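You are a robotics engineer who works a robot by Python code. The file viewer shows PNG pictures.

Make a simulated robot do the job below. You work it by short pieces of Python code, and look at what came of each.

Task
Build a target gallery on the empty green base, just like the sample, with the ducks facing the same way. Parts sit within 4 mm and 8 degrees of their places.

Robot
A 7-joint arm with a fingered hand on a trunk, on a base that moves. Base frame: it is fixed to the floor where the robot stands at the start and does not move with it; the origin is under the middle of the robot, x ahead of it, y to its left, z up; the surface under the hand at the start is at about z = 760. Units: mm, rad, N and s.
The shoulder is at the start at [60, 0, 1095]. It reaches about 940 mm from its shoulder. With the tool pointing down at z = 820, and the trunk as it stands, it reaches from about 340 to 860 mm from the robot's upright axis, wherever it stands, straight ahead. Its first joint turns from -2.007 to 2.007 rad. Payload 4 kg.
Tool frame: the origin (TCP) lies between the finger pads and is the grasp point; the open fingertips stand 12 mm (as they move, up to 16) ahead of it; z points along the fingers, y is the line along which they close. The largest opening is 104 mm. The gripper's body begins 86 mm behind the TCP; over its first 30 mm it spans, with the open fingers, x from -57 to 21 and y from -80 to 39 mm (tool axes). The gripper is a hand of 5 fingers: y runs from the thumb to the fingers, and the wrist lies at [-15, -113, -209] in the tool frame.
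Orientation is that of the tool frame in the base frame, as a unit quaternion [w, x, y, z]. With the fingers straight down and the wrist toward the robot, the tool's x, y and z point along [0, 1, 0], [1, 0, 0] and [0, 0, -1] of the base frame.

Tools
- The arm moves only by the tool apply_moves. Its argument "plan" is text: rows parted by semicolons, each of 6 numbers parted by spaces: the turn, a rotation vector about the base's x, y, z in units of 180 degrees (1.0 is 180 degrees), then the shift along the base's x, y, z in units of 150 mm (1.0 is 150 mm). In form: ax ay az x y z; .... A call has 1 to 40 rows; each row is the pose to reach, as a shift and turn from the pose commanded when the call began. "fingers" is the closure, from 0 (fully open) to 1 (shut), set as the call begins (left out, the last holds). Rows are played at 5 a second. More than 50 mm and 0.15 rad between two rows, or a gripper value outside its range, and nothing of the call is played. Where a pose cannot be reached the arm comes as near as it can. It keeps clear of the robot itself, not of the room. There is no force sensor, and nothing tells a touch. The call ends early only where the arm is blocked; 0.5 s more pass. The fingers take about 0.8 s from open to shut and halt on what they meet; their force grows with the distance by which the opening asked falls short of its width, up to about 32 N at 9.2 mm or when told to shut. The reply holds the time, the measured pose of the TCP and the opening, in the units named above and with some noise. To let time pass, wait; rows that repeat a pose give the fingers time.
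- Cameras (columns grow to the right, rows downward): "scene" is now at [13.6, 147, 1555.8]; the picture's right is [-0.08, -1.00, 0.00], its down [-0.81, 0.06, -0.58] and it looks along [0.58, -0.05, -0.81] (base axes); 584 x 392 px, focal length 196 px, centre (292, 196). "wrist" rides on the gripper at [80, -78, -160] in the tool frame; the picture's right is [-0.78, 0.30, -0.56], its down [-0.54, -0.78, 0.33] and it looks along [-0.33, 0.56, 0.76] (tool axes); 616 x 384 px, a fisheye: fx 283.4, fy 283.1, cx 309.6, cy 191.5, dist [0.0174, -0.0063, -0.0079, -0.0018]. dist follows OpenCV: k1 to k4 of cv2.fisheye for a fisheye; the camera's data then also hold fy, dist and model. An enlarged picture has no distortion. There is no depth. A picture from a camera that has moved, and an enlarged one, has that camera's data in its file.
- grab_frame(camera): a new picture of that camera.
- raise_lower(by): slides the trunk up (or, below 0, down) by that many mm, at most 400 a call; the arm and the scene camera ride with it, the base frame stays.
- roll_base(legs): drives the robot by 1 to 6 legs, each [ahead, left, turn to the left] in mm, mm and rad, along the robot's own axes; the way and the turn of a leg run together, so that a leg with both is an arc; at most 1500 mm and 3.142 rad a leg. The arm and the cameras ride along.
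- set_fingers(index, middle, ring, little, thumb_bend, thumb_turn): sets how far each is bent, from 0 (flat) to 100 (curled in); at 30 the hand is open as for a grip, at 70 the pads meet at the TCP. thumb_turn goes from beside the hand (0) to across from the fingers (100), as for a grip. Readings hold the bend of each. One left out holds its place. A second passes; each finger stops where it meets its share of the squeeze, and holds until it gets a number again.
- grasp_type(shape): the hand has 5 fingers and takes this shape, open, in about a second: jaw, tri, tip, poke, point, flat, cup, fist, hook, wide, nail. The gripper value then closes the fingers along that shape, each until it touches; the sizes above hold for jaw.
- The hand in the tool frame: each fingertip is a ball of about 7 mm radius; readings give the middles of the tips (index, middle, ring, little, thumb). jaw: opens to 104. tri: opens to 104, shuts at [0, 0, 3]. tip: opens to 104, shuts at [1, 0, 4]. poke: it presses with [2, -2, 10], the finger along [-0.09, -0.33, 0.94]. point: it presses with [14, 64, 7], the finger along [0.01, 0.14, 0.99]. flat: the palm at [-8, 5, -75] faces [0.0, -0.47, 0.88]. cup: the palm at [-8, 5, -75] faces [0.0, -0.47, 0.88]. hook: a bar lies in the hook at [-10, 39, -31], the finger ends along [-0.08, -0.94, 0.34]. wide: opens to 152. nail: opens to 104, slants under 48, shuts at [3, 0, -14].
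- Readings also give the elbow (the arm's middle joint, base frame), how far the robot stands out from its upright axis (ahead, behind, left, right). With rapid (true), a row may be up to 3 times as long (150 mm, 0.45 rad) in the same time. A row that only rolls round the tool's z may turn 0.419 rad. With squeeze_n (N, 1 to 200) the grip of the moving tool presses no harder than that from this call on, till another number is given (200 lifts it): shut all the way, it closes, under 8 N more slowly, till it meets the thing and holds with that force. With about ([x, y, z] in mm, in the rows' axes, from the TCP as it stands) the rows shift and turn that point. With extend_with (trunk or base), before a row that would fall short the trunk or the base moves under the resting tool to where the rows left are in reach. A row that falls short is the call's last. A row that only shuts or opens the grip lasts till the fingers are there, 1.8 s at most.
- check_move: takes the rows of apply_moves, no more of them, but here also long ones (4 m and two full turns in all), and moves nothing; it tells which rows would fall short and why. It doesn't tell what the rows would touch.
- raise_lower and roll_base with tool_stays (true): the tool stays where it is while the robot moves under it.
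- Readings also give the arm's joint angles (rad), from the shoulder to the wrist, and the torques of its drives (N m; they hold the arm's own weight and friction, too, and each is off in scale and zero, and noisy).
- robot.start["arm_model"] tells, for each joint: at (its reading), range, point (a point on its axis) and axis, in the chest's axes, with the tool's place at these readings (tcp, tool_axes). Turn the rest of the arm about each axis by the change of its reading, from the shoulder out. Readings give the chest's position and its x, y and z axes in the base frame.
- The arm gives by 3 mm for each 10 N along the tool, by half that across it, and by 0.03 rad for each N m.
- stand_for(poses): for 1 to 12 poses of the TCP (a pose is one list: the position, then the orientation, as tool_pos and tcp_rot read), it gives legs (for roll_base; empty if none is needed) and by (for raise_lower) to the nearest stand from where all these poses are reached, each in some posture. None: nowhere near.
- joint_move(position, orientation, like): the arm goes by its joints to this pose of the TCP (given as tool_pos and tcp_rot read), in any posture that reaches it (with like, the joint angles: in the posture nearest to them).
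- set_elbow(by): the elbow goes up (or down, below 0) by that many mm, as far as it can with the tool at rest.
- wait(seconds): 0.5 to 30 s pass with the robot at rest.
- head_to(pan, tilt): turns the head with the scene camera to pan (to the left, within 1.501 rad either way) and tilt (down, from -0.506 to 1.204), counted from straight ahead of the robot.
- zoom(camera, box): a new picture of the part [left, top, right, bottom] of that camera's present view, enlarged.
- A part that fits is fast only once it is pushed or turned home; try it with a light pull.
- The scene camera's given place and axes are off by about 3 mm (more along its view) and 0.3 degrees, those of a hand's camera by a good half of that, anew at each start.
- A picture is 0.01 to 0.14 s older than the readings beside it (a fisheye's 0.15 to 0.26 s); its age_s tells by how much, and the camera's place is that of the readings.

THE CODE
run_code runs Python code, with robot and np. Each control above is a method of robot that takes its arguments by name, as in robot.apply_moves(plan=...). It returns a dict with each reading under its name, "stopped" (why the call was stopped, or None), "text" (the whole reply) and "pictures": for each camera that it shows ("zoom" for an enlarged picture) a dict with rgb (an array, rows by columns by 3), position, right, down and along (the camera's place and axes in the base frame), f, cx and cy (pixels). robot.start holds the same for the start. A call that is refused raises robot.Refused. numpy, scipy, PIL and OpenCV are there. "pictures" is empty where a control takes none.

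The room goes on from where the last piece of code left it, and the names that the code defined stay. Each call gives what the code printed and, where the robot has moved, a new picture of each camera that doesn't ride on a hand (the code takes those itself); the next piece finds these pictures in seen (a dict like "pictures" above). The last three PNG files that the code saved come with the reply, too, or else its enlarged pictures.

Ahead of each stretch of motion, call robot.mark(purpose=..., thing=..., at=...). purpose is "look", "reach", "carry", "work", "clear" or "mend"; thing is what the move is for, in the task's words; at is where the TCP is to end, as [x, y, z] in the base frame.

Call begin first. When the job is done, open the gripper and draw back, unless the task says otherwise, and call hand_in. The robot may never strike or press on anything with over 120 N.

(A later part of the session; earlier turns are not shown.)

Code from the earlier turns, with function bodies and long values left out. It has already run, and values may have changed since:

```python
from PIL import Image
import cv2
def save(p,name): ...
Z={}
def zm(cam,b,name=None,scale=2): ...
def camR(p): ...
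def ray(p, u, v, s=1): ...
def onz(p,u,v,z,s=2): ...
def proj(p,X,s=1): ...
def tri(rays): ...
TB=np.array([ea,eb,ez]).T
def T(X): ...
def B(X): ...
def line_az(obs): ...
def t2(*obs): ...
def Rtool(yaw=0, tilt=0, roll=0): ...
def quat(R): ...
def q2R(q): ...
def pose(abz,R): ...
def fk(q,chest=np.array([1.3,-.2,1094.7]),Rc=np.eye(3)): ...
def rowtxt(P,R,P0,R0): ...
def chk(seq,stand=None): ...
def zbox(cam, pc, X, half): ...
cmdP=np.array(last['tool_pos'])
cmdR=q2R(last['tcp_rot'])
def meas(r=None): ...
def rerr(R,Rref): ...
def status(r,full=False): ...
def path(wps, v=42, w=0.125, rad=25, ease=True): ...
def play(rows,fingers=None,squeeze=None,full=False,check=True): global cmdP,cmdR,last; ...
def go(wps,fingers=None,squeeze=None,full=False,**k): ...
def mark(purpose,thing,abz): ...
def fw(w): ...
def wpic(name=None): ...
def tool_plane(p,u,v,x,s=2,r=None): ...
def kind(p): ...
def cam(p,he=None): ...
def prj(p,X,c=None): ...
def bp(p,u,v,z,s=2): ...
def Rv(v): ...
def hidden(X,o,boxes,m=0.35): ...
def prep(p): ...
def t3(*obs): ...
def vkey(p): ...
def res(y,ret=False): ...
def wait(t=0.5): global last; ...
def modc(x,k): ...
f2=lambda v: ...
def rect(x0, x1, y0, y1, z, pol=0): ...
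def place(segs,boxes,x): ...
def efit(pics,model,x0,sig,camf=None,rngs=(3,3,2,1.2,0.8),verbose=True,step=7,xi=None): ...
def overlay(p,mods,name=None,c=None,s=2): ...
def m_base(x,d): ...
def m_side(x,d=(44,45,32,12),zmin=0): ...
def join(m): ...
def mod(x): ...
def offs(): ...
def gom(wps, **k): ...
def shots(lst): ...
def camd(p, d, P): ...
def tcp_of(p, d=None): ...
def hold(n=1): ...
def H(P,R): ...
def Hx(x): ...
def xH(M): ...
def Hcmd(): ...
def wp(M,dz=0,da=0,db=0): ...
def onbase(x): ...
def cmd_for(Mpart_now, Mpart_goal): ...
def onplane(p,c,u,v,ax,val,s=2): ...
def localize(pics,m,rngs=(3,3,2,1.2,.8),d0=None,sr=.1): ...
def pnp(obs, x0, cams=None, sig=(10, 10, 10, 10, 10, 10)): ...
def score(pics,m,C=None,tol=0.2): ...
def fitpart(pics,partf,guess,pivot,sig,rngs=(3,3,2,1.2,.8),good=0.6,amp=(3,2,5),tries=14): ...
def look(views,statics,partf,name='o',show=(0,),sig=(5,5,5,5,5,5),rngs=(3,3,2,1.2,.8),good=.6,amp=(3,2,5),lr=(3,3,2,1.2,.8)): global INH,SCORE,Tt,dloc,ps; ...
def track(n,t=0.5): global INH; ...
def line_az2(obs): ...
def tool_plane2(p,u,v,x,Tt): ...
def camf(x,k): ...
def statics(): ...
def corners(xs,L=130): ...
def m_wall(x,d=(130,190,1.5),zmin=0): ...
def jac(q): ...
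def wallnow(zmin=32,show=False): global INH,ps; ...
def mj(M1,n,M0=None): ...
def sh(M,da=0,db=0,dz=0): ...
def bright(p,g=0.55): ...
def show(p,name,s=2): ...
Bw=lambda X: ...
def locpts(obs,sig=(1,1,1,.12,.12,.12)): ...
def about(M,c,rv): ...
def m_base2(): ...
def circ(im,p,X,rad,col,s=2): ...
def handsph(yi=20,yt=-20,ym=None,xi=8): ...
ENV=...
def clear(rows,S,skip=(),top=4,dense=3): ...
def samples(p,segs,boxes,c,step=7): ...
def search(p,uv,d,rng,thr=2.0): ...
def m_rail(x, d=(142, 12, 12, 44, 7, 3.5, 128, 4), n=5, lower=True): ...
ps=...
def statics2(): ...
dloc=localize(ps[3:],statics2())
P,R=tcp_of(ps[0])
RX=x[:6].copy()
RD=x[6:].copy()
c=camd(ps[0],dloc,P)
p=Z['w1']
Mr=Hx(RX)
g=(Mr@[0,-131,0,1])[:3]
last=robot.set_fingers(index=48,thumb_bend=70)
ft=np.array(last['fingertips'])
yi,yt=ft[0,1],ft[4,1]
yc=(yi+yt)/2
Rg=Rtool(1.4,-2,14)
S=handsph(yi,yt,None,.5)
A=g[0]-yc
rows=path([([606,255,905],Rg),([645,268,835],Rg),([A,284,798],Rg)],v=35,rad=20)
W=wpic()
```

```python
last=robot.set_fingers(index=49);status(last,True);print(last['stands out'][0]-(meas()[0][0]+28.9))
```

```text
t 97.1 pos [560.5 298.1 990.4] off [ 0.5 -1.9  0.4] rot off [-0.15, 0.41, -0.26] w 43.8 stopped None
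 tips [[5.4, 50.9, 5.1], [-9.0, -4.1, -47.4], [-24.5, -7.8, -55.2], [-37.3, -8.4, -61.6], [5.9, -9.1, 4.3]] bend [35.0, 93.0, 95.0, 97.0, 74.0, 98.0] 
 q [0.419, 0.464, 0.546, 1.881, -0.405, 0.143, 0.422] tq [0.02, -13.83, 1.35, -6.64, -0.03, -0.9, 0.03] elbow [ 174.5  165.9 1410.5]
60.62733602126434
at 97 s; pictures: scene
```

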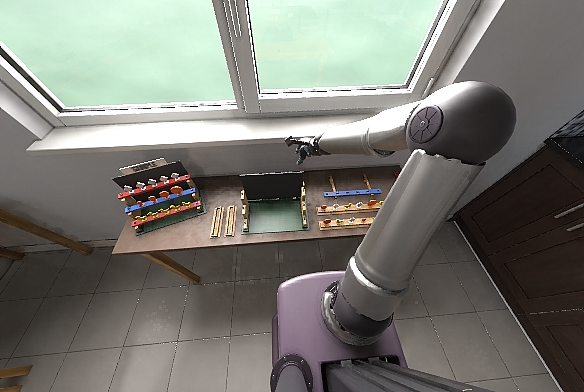

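```python
def tipsat(R,P=np.zeros(3)): 
    ft=np.array(last['fingertips']);return (ft@(TB.T@R).T)+P
Rg=Rtool(1.4,-.5,14);tp=tipsat(Rg);print(tp[[0,4]])
tgt=np.array([654,286-tp[[0,4],1].mean(),762.5+7.3-tp[[0,4],2].mean()]);print(tgt)
S=handsph(51,-9,None,5.7);S[:,3]-=0;S[-2]=[85,-86,-171,26]
rows=path([([606,252,905],Rg),([643,264,835],Rg),(tgt+[0,1,24],Rg)],v=35,rad=20)
clear(rows+[(B(tgt),Rg)],S,top=6)
play(rows,squeeze=10)
status(wait(),True)
ps=shots([([670,300,770],55),([665,380,770],55),([665,500,770],45),([600,280,780],50)])
P,R=tcp_of(ps[0])
dloc=localize(ps,m_rail(RX,RD));Tt=H(*tcp_of(ps[0],dloc));print(tipsat(TB@Tt[:3,:3],Tt[:3,3])[[0,4]])
overlay(bright(ps[0]),[m_rail(RX,RD)],'o0',camd(ps[0],dloc,P));W=wpic('wf')
```

```text
[[50.8  7.7 -3.2]
 [-9.2  6.5 -2.8]]
[654.  278.9 772.8]
 clearance [('room', (-3.2, 8.7, [7, 59, -9])), ('table', (0.8, 9.7, [0, -9, 3])), ('holderplate', (7.2, 9.7, [0, -9, 3])), ('wall', (8.9, 9.7, [85, -86, -171])), ('holderblock', (10.2, 9.7, [0, -22, -28])), ('sill', (20.7, 3.7, [-9, 28, -90]))]
t 99.6 pos [653.6 280.2 795.5] off [-0.4  0.3 -1.3] rot off [-0.08, 0.31, -0.07] w 48.9 stopped None
t 100.1 pos [653.6 280.3 795.4] off [-0.4  0.4 -1.4] rot off [-0.08, 0.31, -0.07] w 48.9 stopped None
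 tips [[6.9, 56.0, 3.8], [-9.0, -4.1, -47.4], [-24.5, -7.8, -55.2], [-37.3, -8.4, -61.6], [5.9, -9.1, 4.3]] bend [32.0, 93.0, 95.0, 97.0, 74.0, 98.0] 
 q [0.291, 1.072, 0.382, 1.477, -0.454, 0.009, 0.307] tq [0.22, -21.53, 2.45, -5.13, -0.03, -0.85, 0.03] elbow [ 324.2  133.8 1262.2]
 fit n,med mm: [(257, 0.05), (335, 0.03), (245, 0.03)]
 loc corr [0.15, 0.43, 2.18, 0.12, -0.13, -0.07] true tcp [653.1 279.1 797.1] true-cmd [-0.9 -0.8  0.2] rot [0.07, -0.03, -0.24]
[[708.9 287.8 795.6]
 [643.9 285.7 794.2]]
at 100 s; pictures: scene, o0.png, wf.png
```

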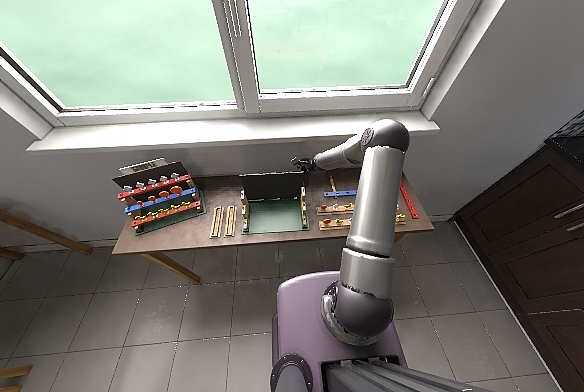

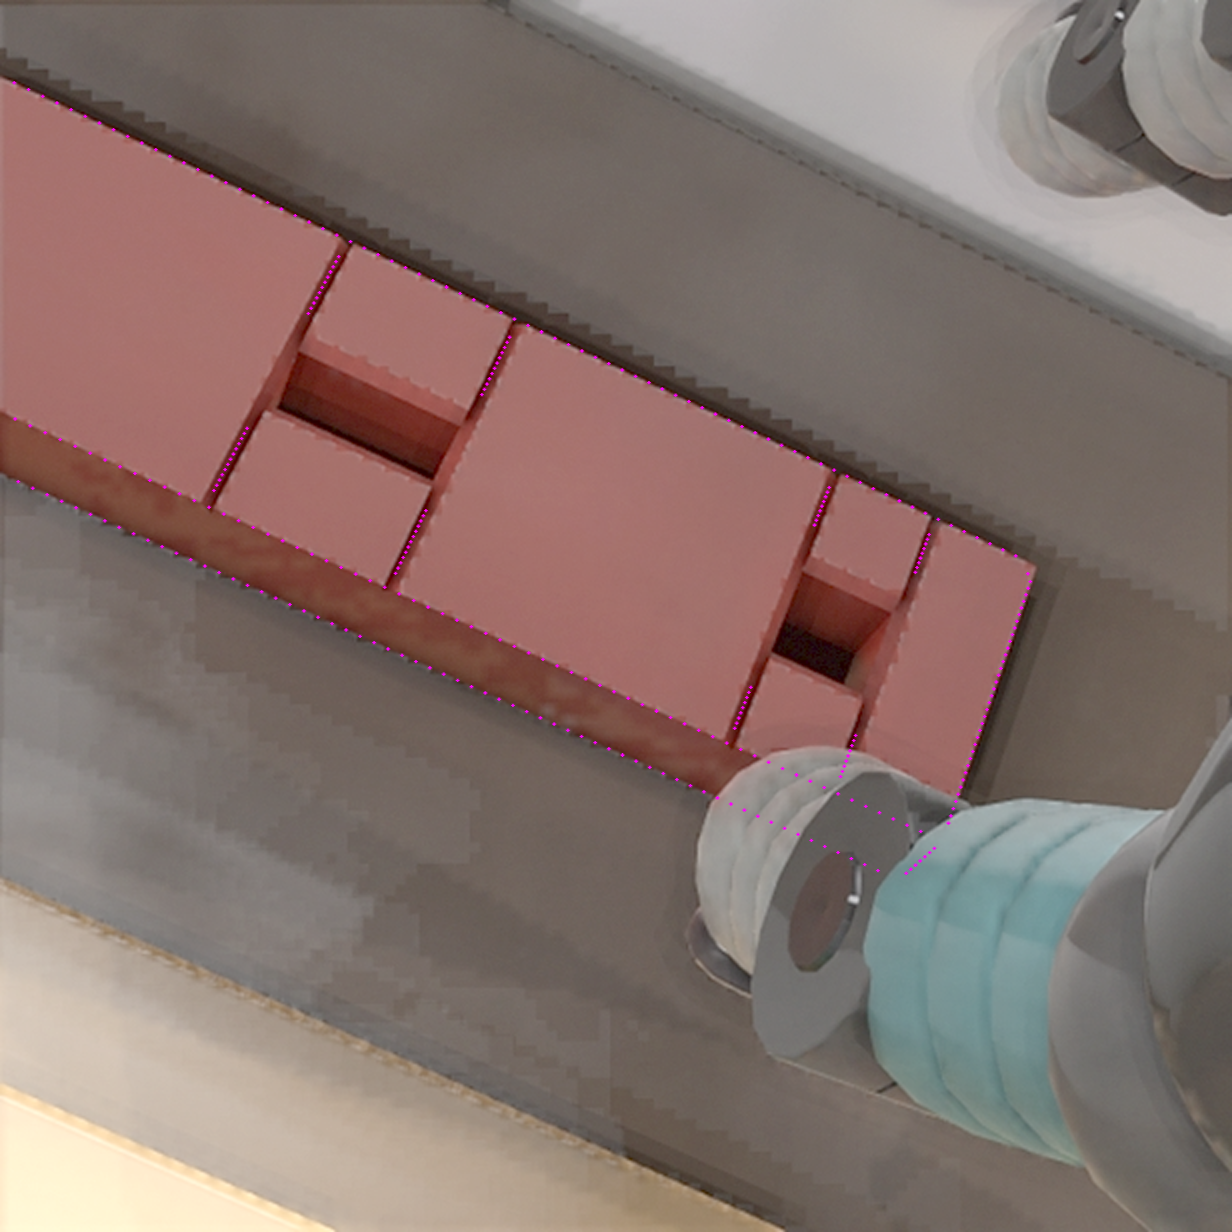

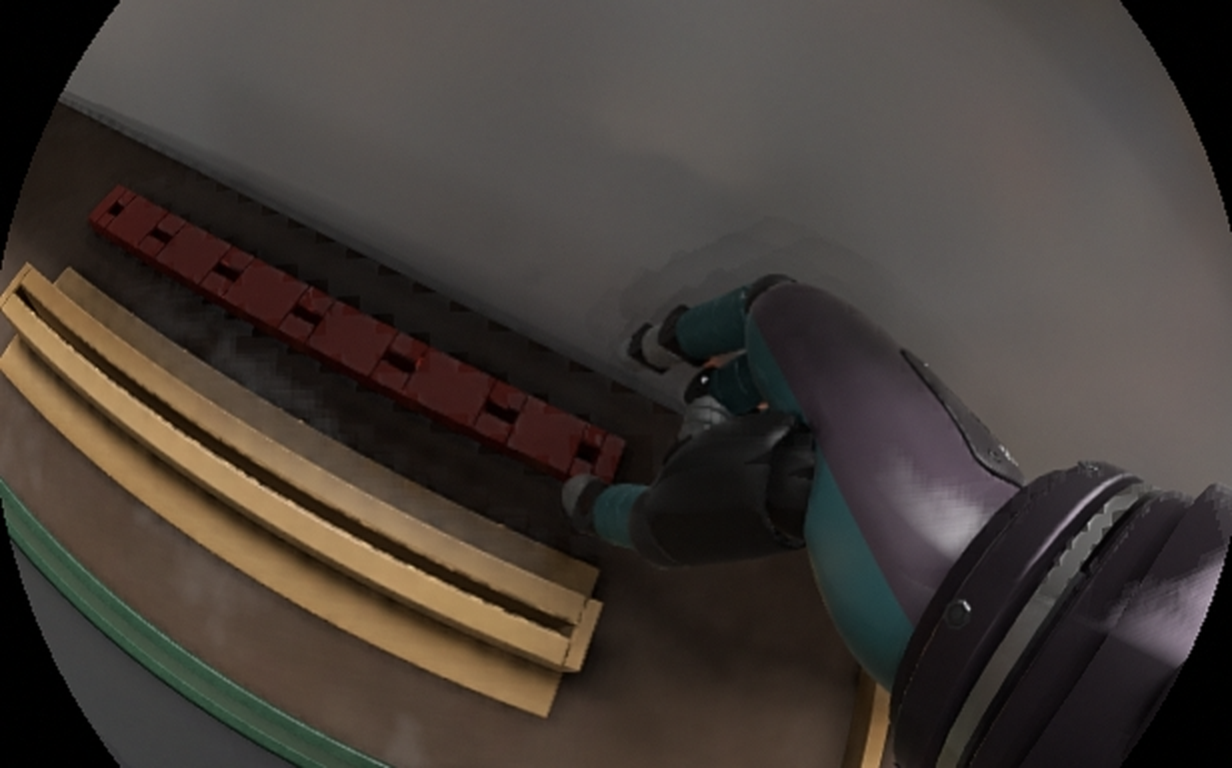

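```python
import inspect
W=wpic('wnow')
S_=robot.grab_frame(camera='scene')['pictures']['scene']
p=zm('scene',zbox('scene',S_,[560,300,780],70),'snow')
p=zm('scene',zbox('scene',S_,[660,290,780],30),'snow2')
print(robot.start['text'] if 'text' in robot.start else robot.start.keys())
```

```text
t: 0.0
tool_pos: [462.6, -141.4, 1062.0]
tcp_rot: [0.0, 0.707, 0.708, 0.0]
grip_width: 103.6
shape: jaw
bend: [30.0, 30.0, 30.0, 30.0, 30.0, 97.0]
fingertips: [[5.7, 57.5, 2.8], [-10.5, 58.8, 4.7], [-28.5, 59.0, -0.6], [-43.4, 57.2, -18.4], [0.4, -59.3, 2.3]]
joint angles: [1.773, 0.349, 1.48, 2.019, -0.23, 0.483, -0.239]
joint torques: [0.01, -5.79, 2.03, -7.29, 0.1, -0.82, 0.01]
elbow: [37.3, -117.1, 1422.7]
trunk travel left (down, up): [-675.0, 315.0]
robot x, y, heading: [-1.1, -0.5, -0.002]
stands out: [539.0, 276.0, 276.0, 276.0]
chest position: [1.3, -0.2, 1094.7]
chest axes: [[1.0, 0.0, -0.0006], [0.0, 1.0, 0.0], [0.0006, 0.0, 1.0]]
head pan, tilt: [-0.08, 0.948]
at 100 s; pictures: wnow.png, snow.png, snow2.png
```

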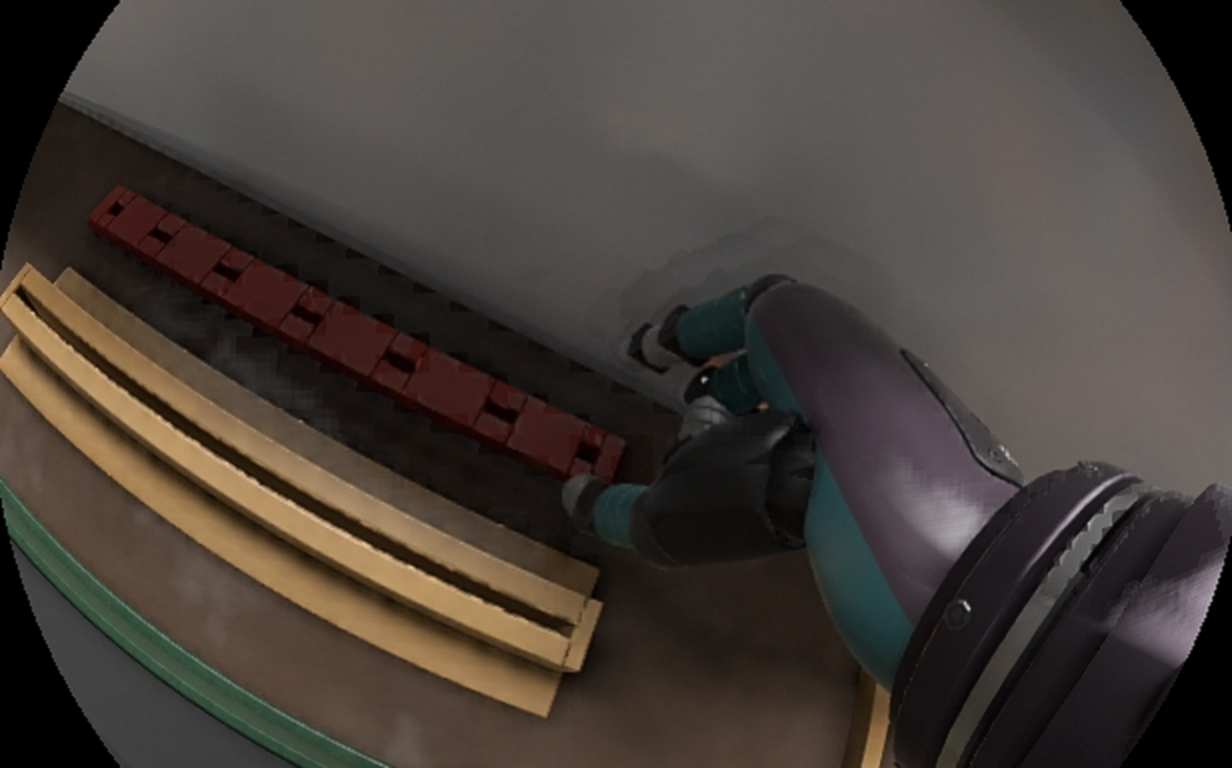

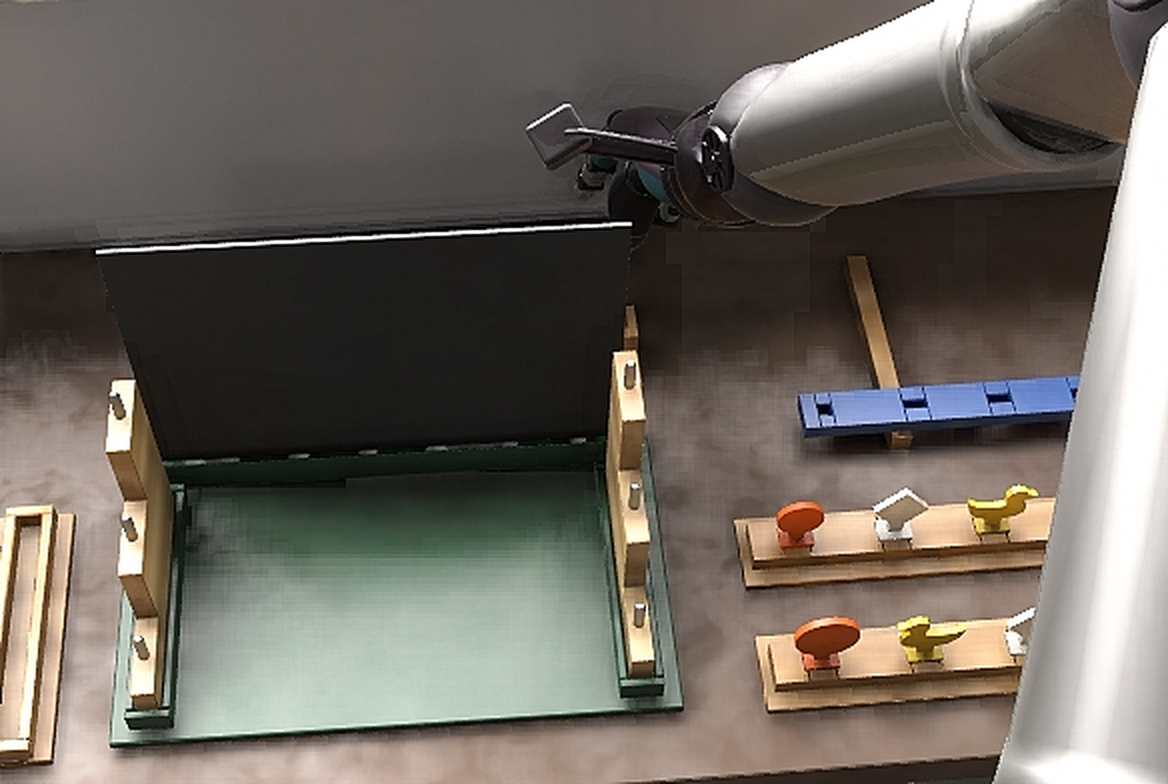

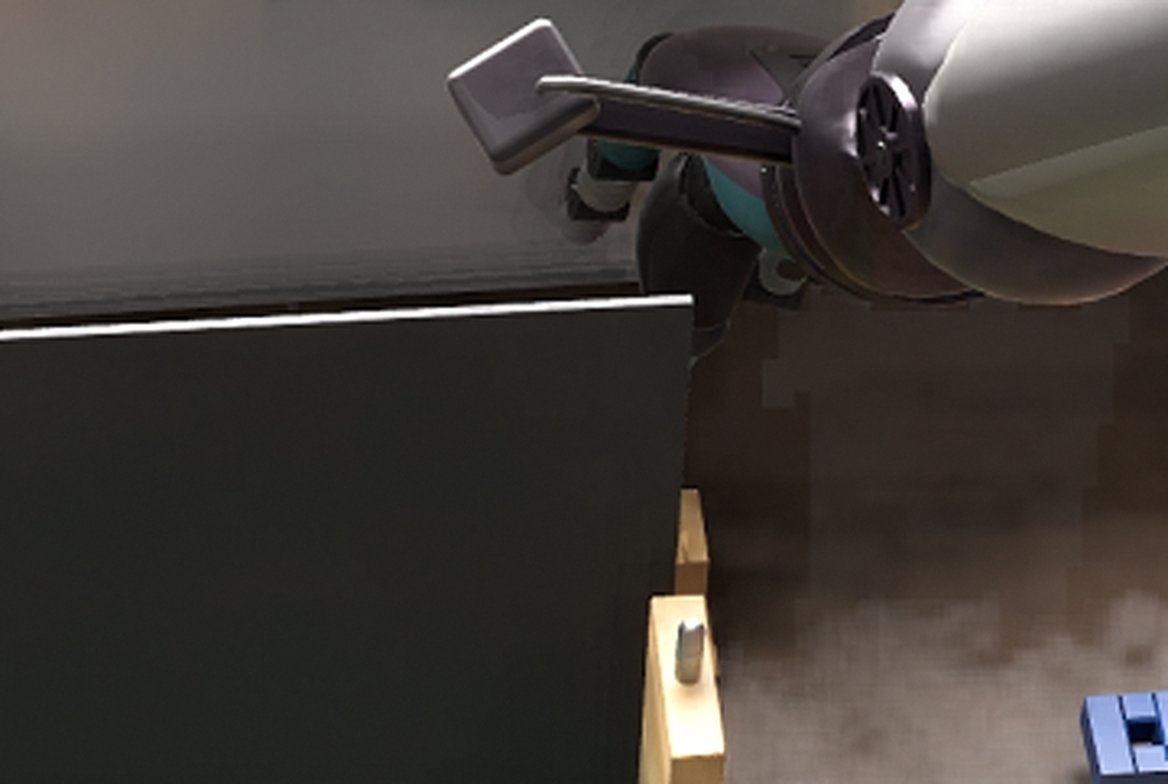

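```python
mark('reach','red rail (rear)',[653,279,771])
r=robot.set_fingers(index=42);last=r
status(r,True)
print(tipsat(meas()[1],meas()[0]))
print(r['text'][:600])
```

```text
t 101.0 pos [653.6 280.2 795.5] off [-0.4  0.3 -1.3] rot off [-0.08, 0.31, -0.07] w 54.3 stopped None
 tips [[7.6, 60.6, 3.2], [-9.0, -4.1, -47.4], [-24.5, -7.8, -55.2], [-37.3, -8.4, -61.6], [5.9, -9.1, 4.3]] bend [29.0, 93.0, 95.0, 97.0, 74.0, 98.0] 
 q [0.291, 1.072, 0.382, 1.477, -0.454, 0.009, 0.307] tq [0.09, -21.37, 2.44, -4.96, -0.02, -0.89, 0.03] elbow [ 324.2  133.8 1262.2]
[[714.  289.7 794.4]
 [649.9 259.9 839.3]
 [646.5 242.9 843.2]
 [646.3 229.  846.3]
 [644.4 286.7 792.7]]
t: 101.0
tool_pos: [709.5, 48.4, 795.5]
tcp_rot: [-0.07, 0.803, 0.584, 0.099]
grip_width: 54.3
shape: fingers
bend: [29.0, 93.0, 95.0, 97.0, 74.0, 98.0]
fingertips: [[7.6, 60.6, 3.2], [-9.0, -4.1, -47.4], [-24.5, -7.8, -55.2], [-37.3, -8.4, -61.6], [5.9, -9.1, 4.3]]
joint angles: [0.291, 1.072, 0.382, 1.477, -0.454, 0.009, 0.307]
joint torques: [0.09, -21.37, 2.44, -4.96, -0.02, -0.89, 0.03]
elbow: [350.2, 19.1, 1262.2]
trunk travel left (down, up): [-675.0, 315.0]
robot x, y, heading: [47.5, 223.1, -0.333]
stands out: [753.0, 276.0, 276.0, 276.0]
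chest position: [48.1, 222.9, 1095.5]
chest ax
at 101 s; pictures: scene
```

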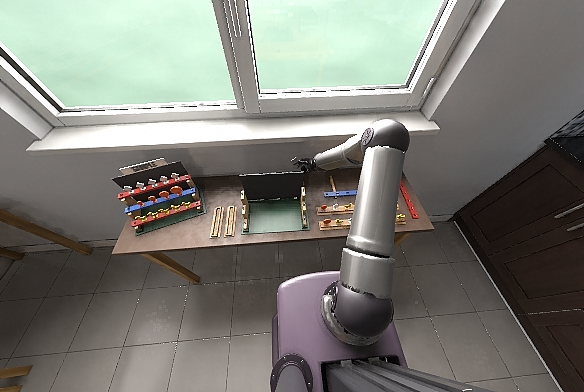

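```python
p=Z['snow']
c=camd(p) if False else None
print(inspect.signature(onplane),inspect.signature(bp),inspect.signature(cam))
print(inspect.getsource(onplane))
for uv in [(848,257),(865,256),(892,435),(912,434)]:
    print(uv,onplane(p,uv,773))
mark('reach','red rail (rear)',[671,280,771])
r=go([([660,279.9,794.5],Rtool(1.4,-2,14))],fingers=fw(35),full=True)
r=wait();status(r,True);print(r['shape'],r['stands out'])
print(tipsat(meas()[1],meas()[0]))
W=wpic('wnow')
```

```text
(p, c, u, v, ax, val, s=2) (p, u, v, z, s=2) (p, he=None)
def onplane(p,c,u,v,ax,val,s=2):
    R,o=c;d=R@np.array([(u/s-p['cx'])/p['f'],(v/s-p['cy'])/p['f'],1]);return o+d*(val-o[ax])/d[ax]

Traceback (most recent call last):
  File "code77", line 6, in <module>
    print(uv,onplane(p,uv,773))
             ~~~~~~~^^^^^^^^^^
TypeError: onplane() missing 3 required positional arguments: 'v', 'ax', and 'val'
at 101 s; pictures: none, as the robot has not moved
```

```python
p=Z['snow']
for uv in [(848,257),(865,256),(892,435),(912,434)]:
    print(uv,onplane(p,cam(p),uv[0],uv[1],2,773))
for uv in [(628,365),(637,607),(116,396),(141,640)]:
    print(uv,[onplane(p,cam(p),uv[0],uv[1],2,z) for z in (905.3,814.5)])
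mark('reach','red rail (rear)',[671,280,771])
r=go([([660,279.9,794.5],Rtool(1.4,-2,14))],fingers=fw(35),full=True)
r=wait();status(r,True);print(r['shape'],r['stands out'])
print(tipsat(meas()[1],meas()[0]))
W=wpic('wnow')
```

```text
(848, 257) [660.3 123.6 773. ]
(865, 256) [660.4 112.6 773. ]
(892, 435) [521.4 123.7 773. ]
(912, 434) [521.3 111.9 773. ]
(628, 365) [array([482.2, 289.6, 905.3]), array([552.2, 277.6, 814.5])]
(637, 607) [array([344.4, 300.5, 905.3]), array([395. , 290. , 814.5])]
(116, 396) [array([481.2, 543.6, 905.3]), array([551.1, 567.2, 814.5])]
(141, 640) [array([343.8, 522.4, 905.3]), array([394.4, 543. , 814.5])]
t 102.0 pos [660.  278.7 793.3] off [-0.  -1.2 -1.2] rot off [-0.24, 0.24, -0.26] w 42.7 stopped None
 tips [[-0.2, 31.1, 4.9], [-9.0, -4.1, -47.4], [-24.5, -7.8, -55.2], [-37.3, -8.4, -61.6], [0.2, -24.8, 3.6]] bend [51.0, 93.0, 95.0, 97.0, 53.0, 100.0] 
 q [0.279, 1.082, 0.368, 1.466, -0.452, -0.024, 0.305] tq [-0.14, -21.48, 1.99, -4.85, 0.02, -0.96, 0.04] elbow [ 328.1  144.  1260.6]
t 102.6 pos [659.9 278.7 793.2] off [-0.1 -1.2 -1.3] rot off [-0.24, 0.24, -0.26] w 35.5 stopped None
 tips [[0.0, 24.8, 4.1], [-9.0, -4.1, -47.4], [-24.5, -7.8, -55.2], [-37.0, -8.3, -61.9], [0.2, -24.8, 3.6]] bend [56.0, 93.0, 95.0, 96.0, 56.0, 100.0] 
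 q [0.279, 1.082, 0.367, 1.466, -0.452, -0.024, 0.305] tq [0.16, -21.39, 2.22, -5.06, 0.0, -0.85, 0.03] elbow [ 328.1  144.  1260.6]
tip [737.0, 276.0, 276.0, 276.0]
[[684.8 280.1 790. ]
 [654.8 258.5 837. ]
 [651.4 241.6 840.7]
 [651.  227.8 844.2]
 [635.2 279.2 789. ]]
at 103 s; pictures: scene, wnow.png
```

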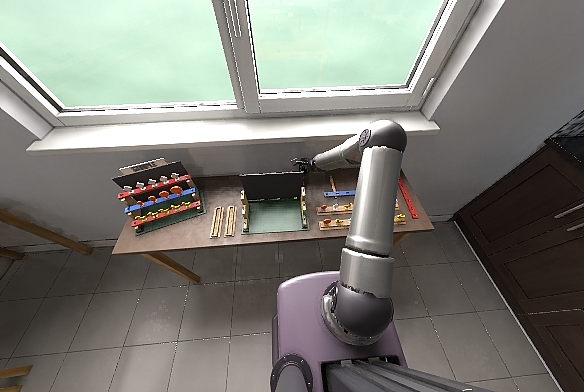

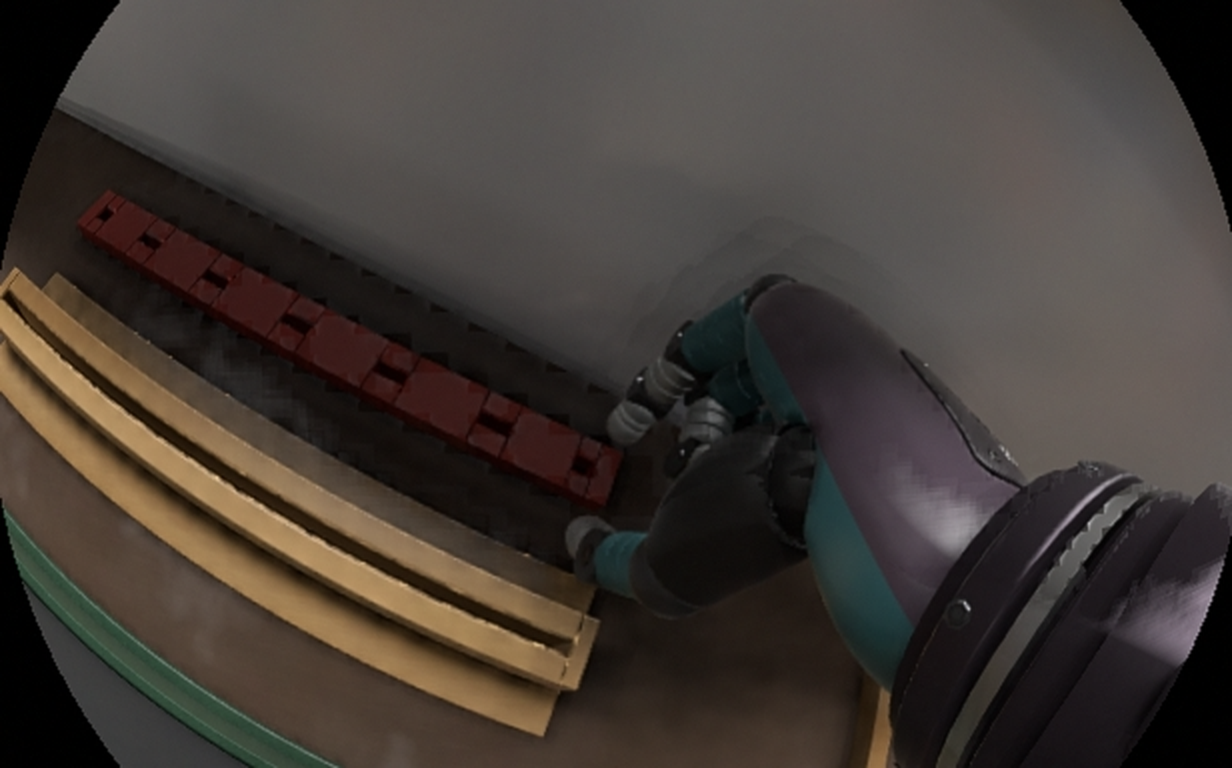

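```python
ENV['room']=([724,-900,0],[900,1500,1032]);ENV['stick1']=([508,111,760],[661,125,773]);ENV['stick2']=([508,-62,760],[661,-42,773])
R_=Rtool(1.4,-0.6,14)
rows=path([([672,283.3,788],R_),([672,283.3,774.7],R_)],v=14,rad=6)
S=handsph(25,-25,None,0);S[:,1]=np.where((S[:,1]>30)&(S[:,0]>-5),np.minimum(S[:,1],40),S[:,1])
clear(rows,S,top=6)
r=play(rows);r=wait();status(r);print(tipsat(meas()[1],meas()[0])[[0,4]],r['stands out'],r['joint torques'])
ps=shots([([672,290,770],45)]);show(ps[0],'g0')
```

```text
clearance [('table', (2.1, 3.7, [0, 25, 4])), ('room', (3.4, 3.7, [8, 40, -33])), ('holderplate', (9.7, 3.7, [0, -25, 3])), ('holderblock', (12.2, 0.0, [0, -31, -10])), ('wall', (12.4, 0.0, [86, -88, -174])), ('sill', (57.6, 1.7, [-15, -85, -172]))]
t 103.7 pos [673.3 281.9 774.5] off [ 1.3 -1.4 -0.2] rot off [-0.09, 0.02, -0.21] w 34.6 stopped None
t 104.2 pos [673.3 281.8 774.5] off [ 1.3 -1.5 -0.2] rot off [-0.09, 0.02, -0.21] w 34.6 stopped None
[[698.1 283.3 770.8]
 [648.5 282.3 770.8]] [751.0, 276.0, 276.0, 276.0] [0.18, -22.44, 2.29, -4.94, 0.01, -0.86, 0.03]
at 104 s; pictures: scene, g0.png
```

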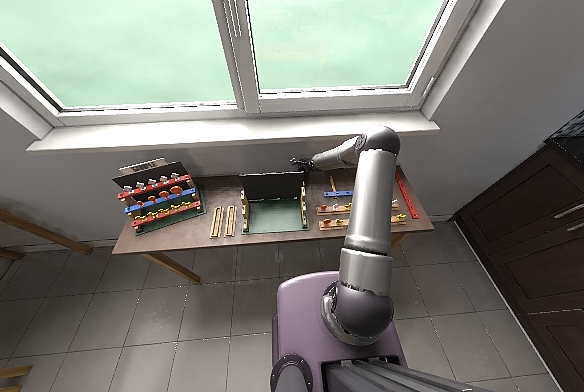

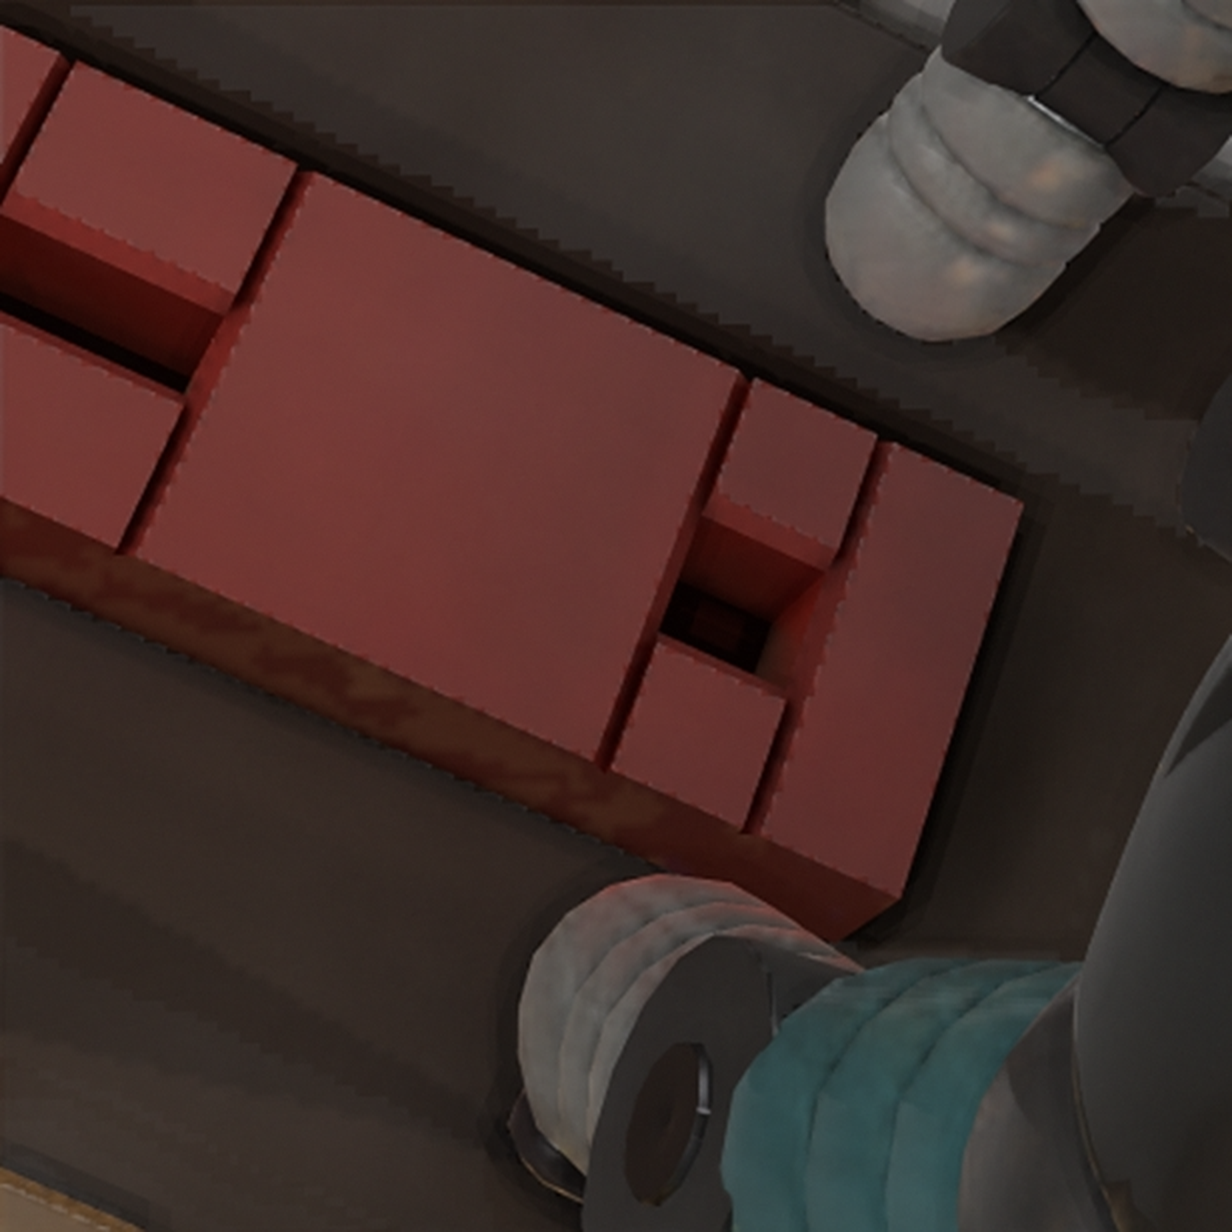

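```python
rows=[(B([671.3,284,773.7]),R_)]*4
r=play(rows,fingers=1,squeeze=10,full=True)
print(tipsat(meas()[1],meas()[0])[[0,4]])
ps=shots([([672,290,770],45)]);show(ps[0],'g0')
```

```text
t 105.5 pos [672.  282.3 773.6] off [ 0.7 -1.7 -0.1] rot off [-0.09, 0.02, -0.21] w 18.2 stopped None
 tips [[-0.4, 15.6, 4.1], [-8.1, -3.0, -51.6], [-24.4, -6.6, -58.5], [-35.4, -8.2, -64.8], [-0.7, -19.3, 3.0]] bend [63.0, 95.0, 97.0, 99.0, 61.0, 100.0] 
 q [0.267, 1.15, 0.377, 1.382, -0.456, 0.017, 0.298] tq [0.16, -22.25, 2.55, -4.77, -0.01, -0.8, 0.01] elbow [ 339.1  143.1 1237.7]
[[687.6 283.2 769.7]
 [652.7 281.9 770.3]]
at 105 s; pictures: scene, g0.png
```

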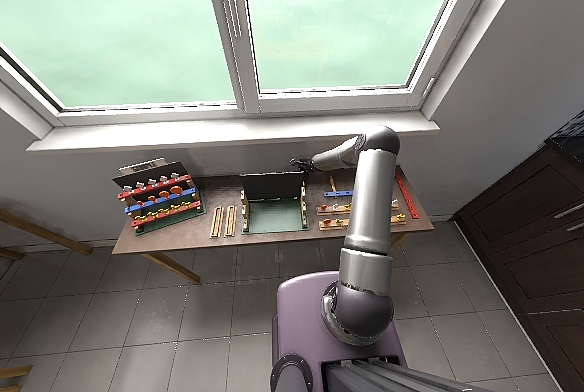

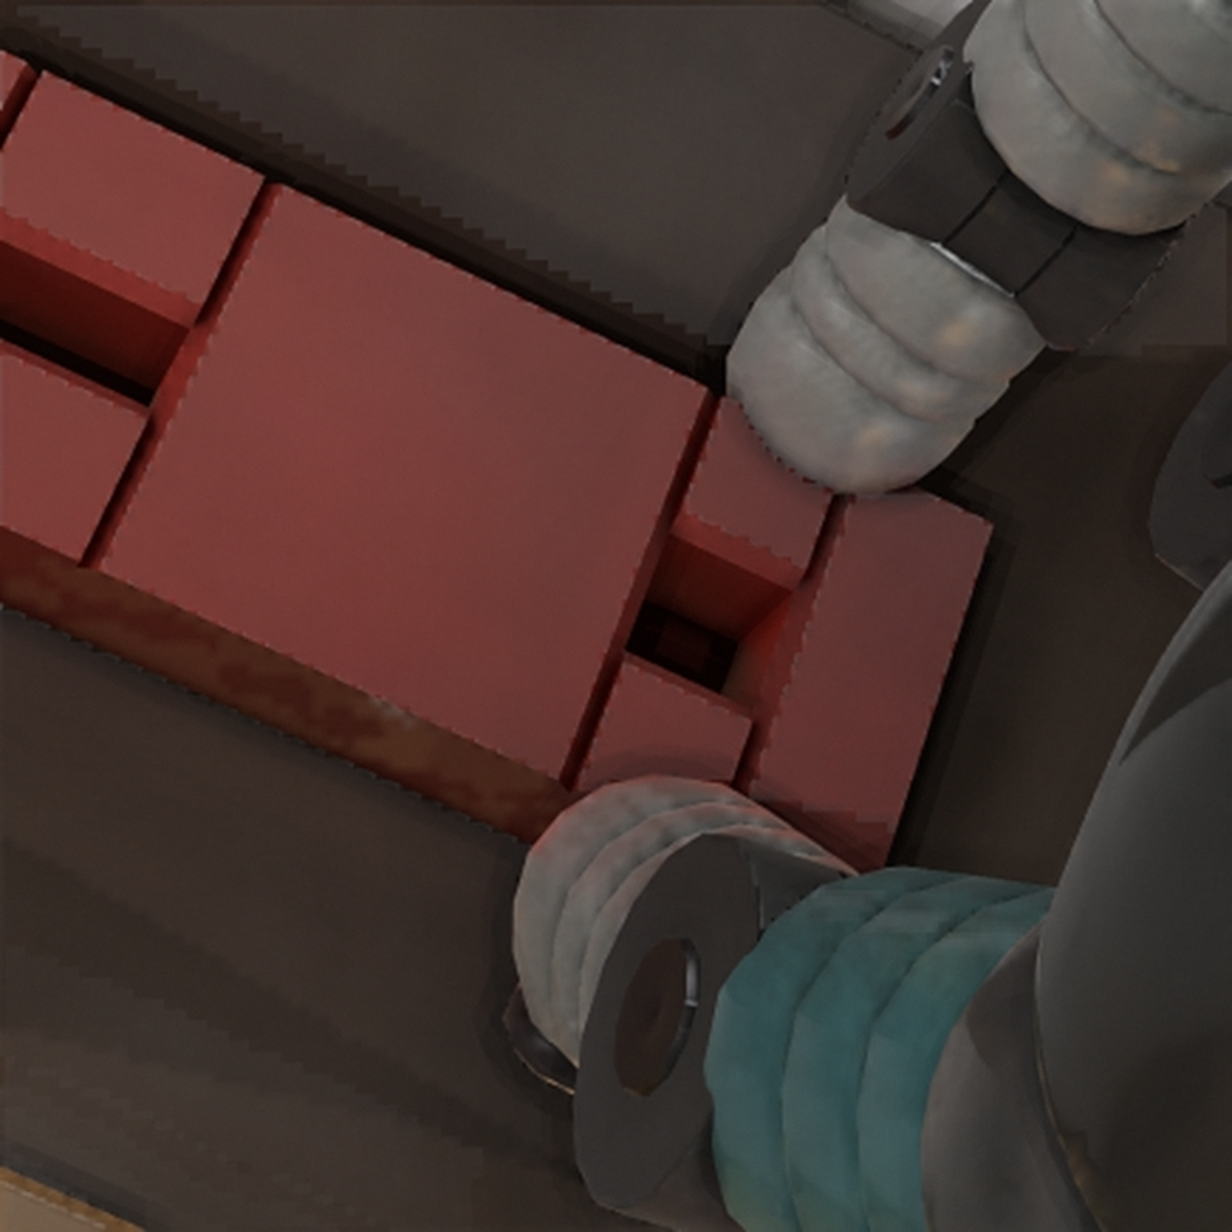

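```python
ps=shots([([671,300,770],60),([669,420,770],70)])
railf=lambda x:m_rail(x,RD,5)
x,sd=efit(ps,railf,RX,[3,3,3,1,2,2]);print(f2(x),f2(sd))
P,R=tcp_of(ps[0]);print(P)
ft=np.array(last['fingertips'])[[0,4]]@R.T+P
print('tips in rail frame',(ft-x[:3])@Rv(x[3:]))
im=overlay(ps[0],[railf(x)])
for X in ft:
    uv=prj(ps[0],X)[0]*2;c=cam(ps[0]);rr=7*ps[0]['f']*2/np.linalg.norm(X-c[1])
    cv2.circle(im,(int(uv[0]),int(uv[1])),int(rr),(0,255,0),1)
Image.fromarray(im).save('o0.png')
```

```text
fit n,med mm: [(257, 0.03), (341, 0.03)]
[668.07, 414.56, 771.16, -0.06, 0.36, 0.94] [0.03, 0.04, 0.06, 0.05, 0.15, 0.03]
[671.1 282.4 773.9]
tips in rail frame [[  16.5 -131.6   -1.2]
 [ -18.4 -132.3   -0.8]]
at 105 s; pictures: o0.png
```

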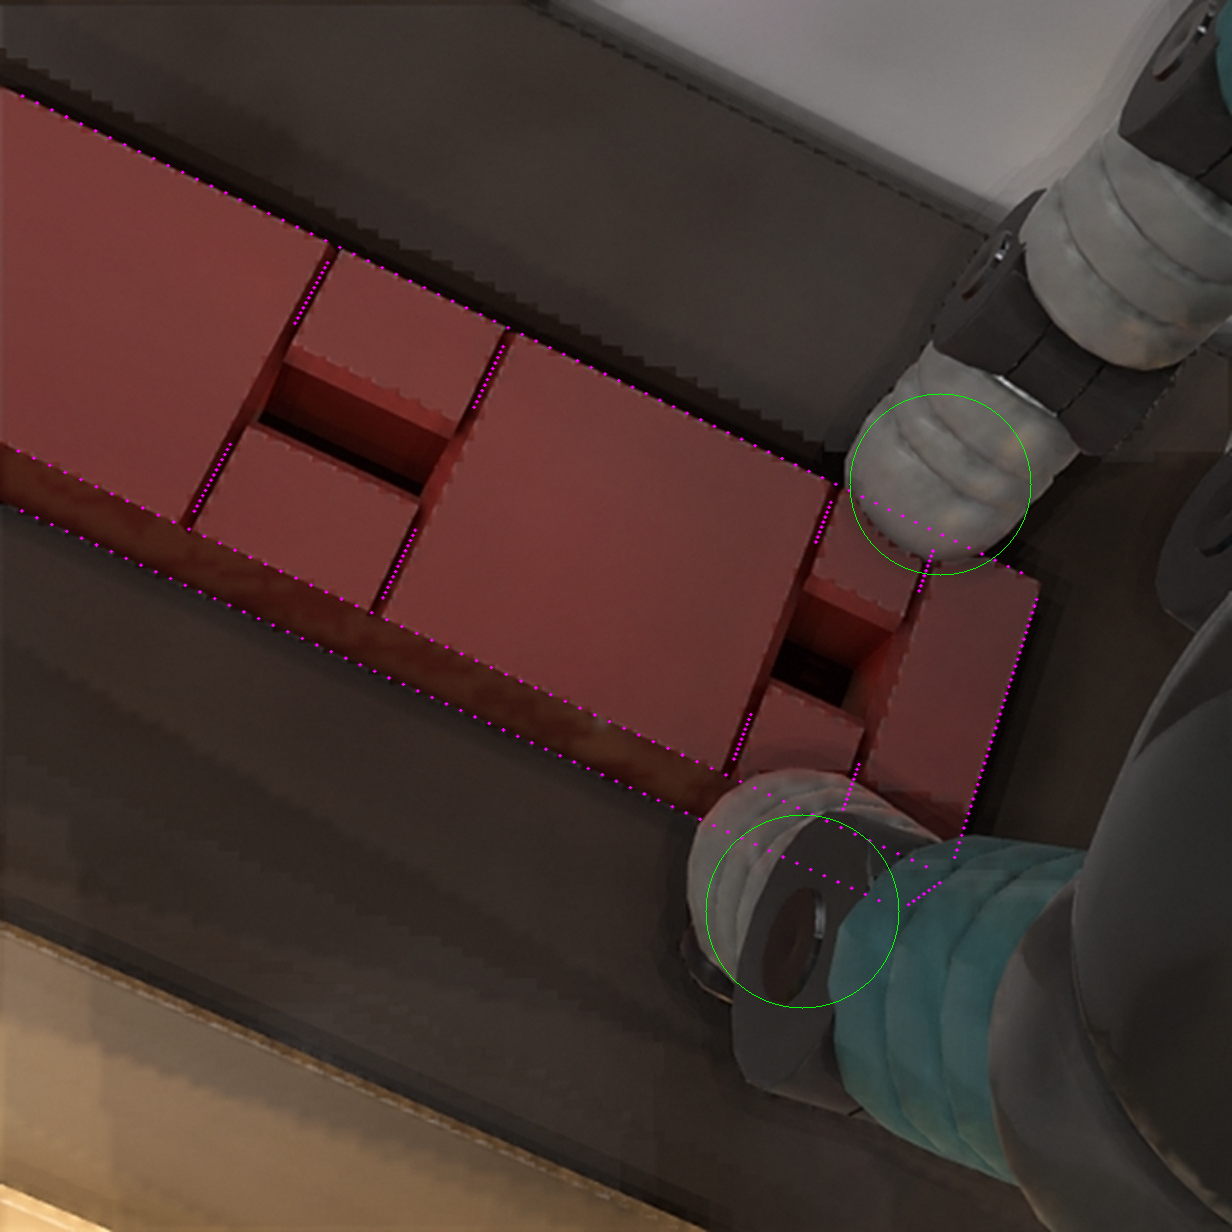

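```python
mark('work','red rail (rear)',[657,139,773])
R1=Rtool(0.6,-0.6,14)
rows=path([([663,250,773.3],R1),([656.5,205,773.3],R1),([656.5,140,773.3],R1)],v=22,rad=20)
S=handsph(17,-19,None,0);S[:,1]=np.where((S[:,1]>30)&(S[:,0]>-5),np.minimum(S[:,1],38),S[:,1])
clear(rows,S,top=6)
r=play(rows,full=True);r=wait();status(r)
ps=shots([([657,160,770],60),([657,290,770],70)])
x,sd,s=fitpart(ps,railf,[657,271,772,0,0,0],np.array([657,140,772.]),[4,4,3,1,2,3]);print(f2(x),f2(sd))
P,R=tcp_of(ps[0]);ft=np.array(last['fingertips'])[[0,4]]@R.T+P
print('tips in rail frame',(ft-x[:3])@Rv(x[3:]))
overlay(ps[0],[railf(x)],'o0');W=wpic('wnow')
```

```text
clearance [('table', (0.6, 8.7, [0, 17, 4])), ('room', (6.7, 0.0, [8, 38, -33])), ('stick1', (6.7, 8.7, [0, -22, -4])), ('holderplate', (9.5, 1.7, [0, -19, 3])), ('wall', (12.0, 2.7, [86, -88, -174])), ('holderblock', (16.0, 1.3, [0, -28, -17]))]
t 108.3 pos [656.1 138.8 775. ] off [-0.4 -1.2  1.7] rot off [-0.08, 0.09, 0.02] w 17.4 stopped None
 tips [[-0.4, 15.6, 4.1], [-8.1, -1.9, -59.4], [-25.5, -5.2, -65.3], [-37.4, -5.5, -70.7], [0.9, -19.5, 3.3]] bend [63.0, 100.0, 100.0, 100.0, 61.0, 100.0] 
 q [0.707, 1.255, 0.672, 1.351, -0.602, 0.168, 0.024] tq [-0.38, -21.93, 4.19, -3.87, 0.11, -0.91, 0.04] elbow [ 285.2   12.  1204.1]
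t 108.8 pos [656.  139.3 775.1] off [-0.5 -0.7  1.8] rot off [-0.1, 0.09, -0.05] w 17.3 stopped None
 part score 0.88 try 0
[656.68, 271.36, 770.51, -0.03, 0.27, -0.25] [0.03, 0.04, 0.07, 0.04, 0.14, 0.02]
tips in rail frame [[  16.2 -131.5   -0.6]
 [ -18.9 -131.7    0.7]]
at 109 s; pictures: scene, o0.png, wnow.png
```

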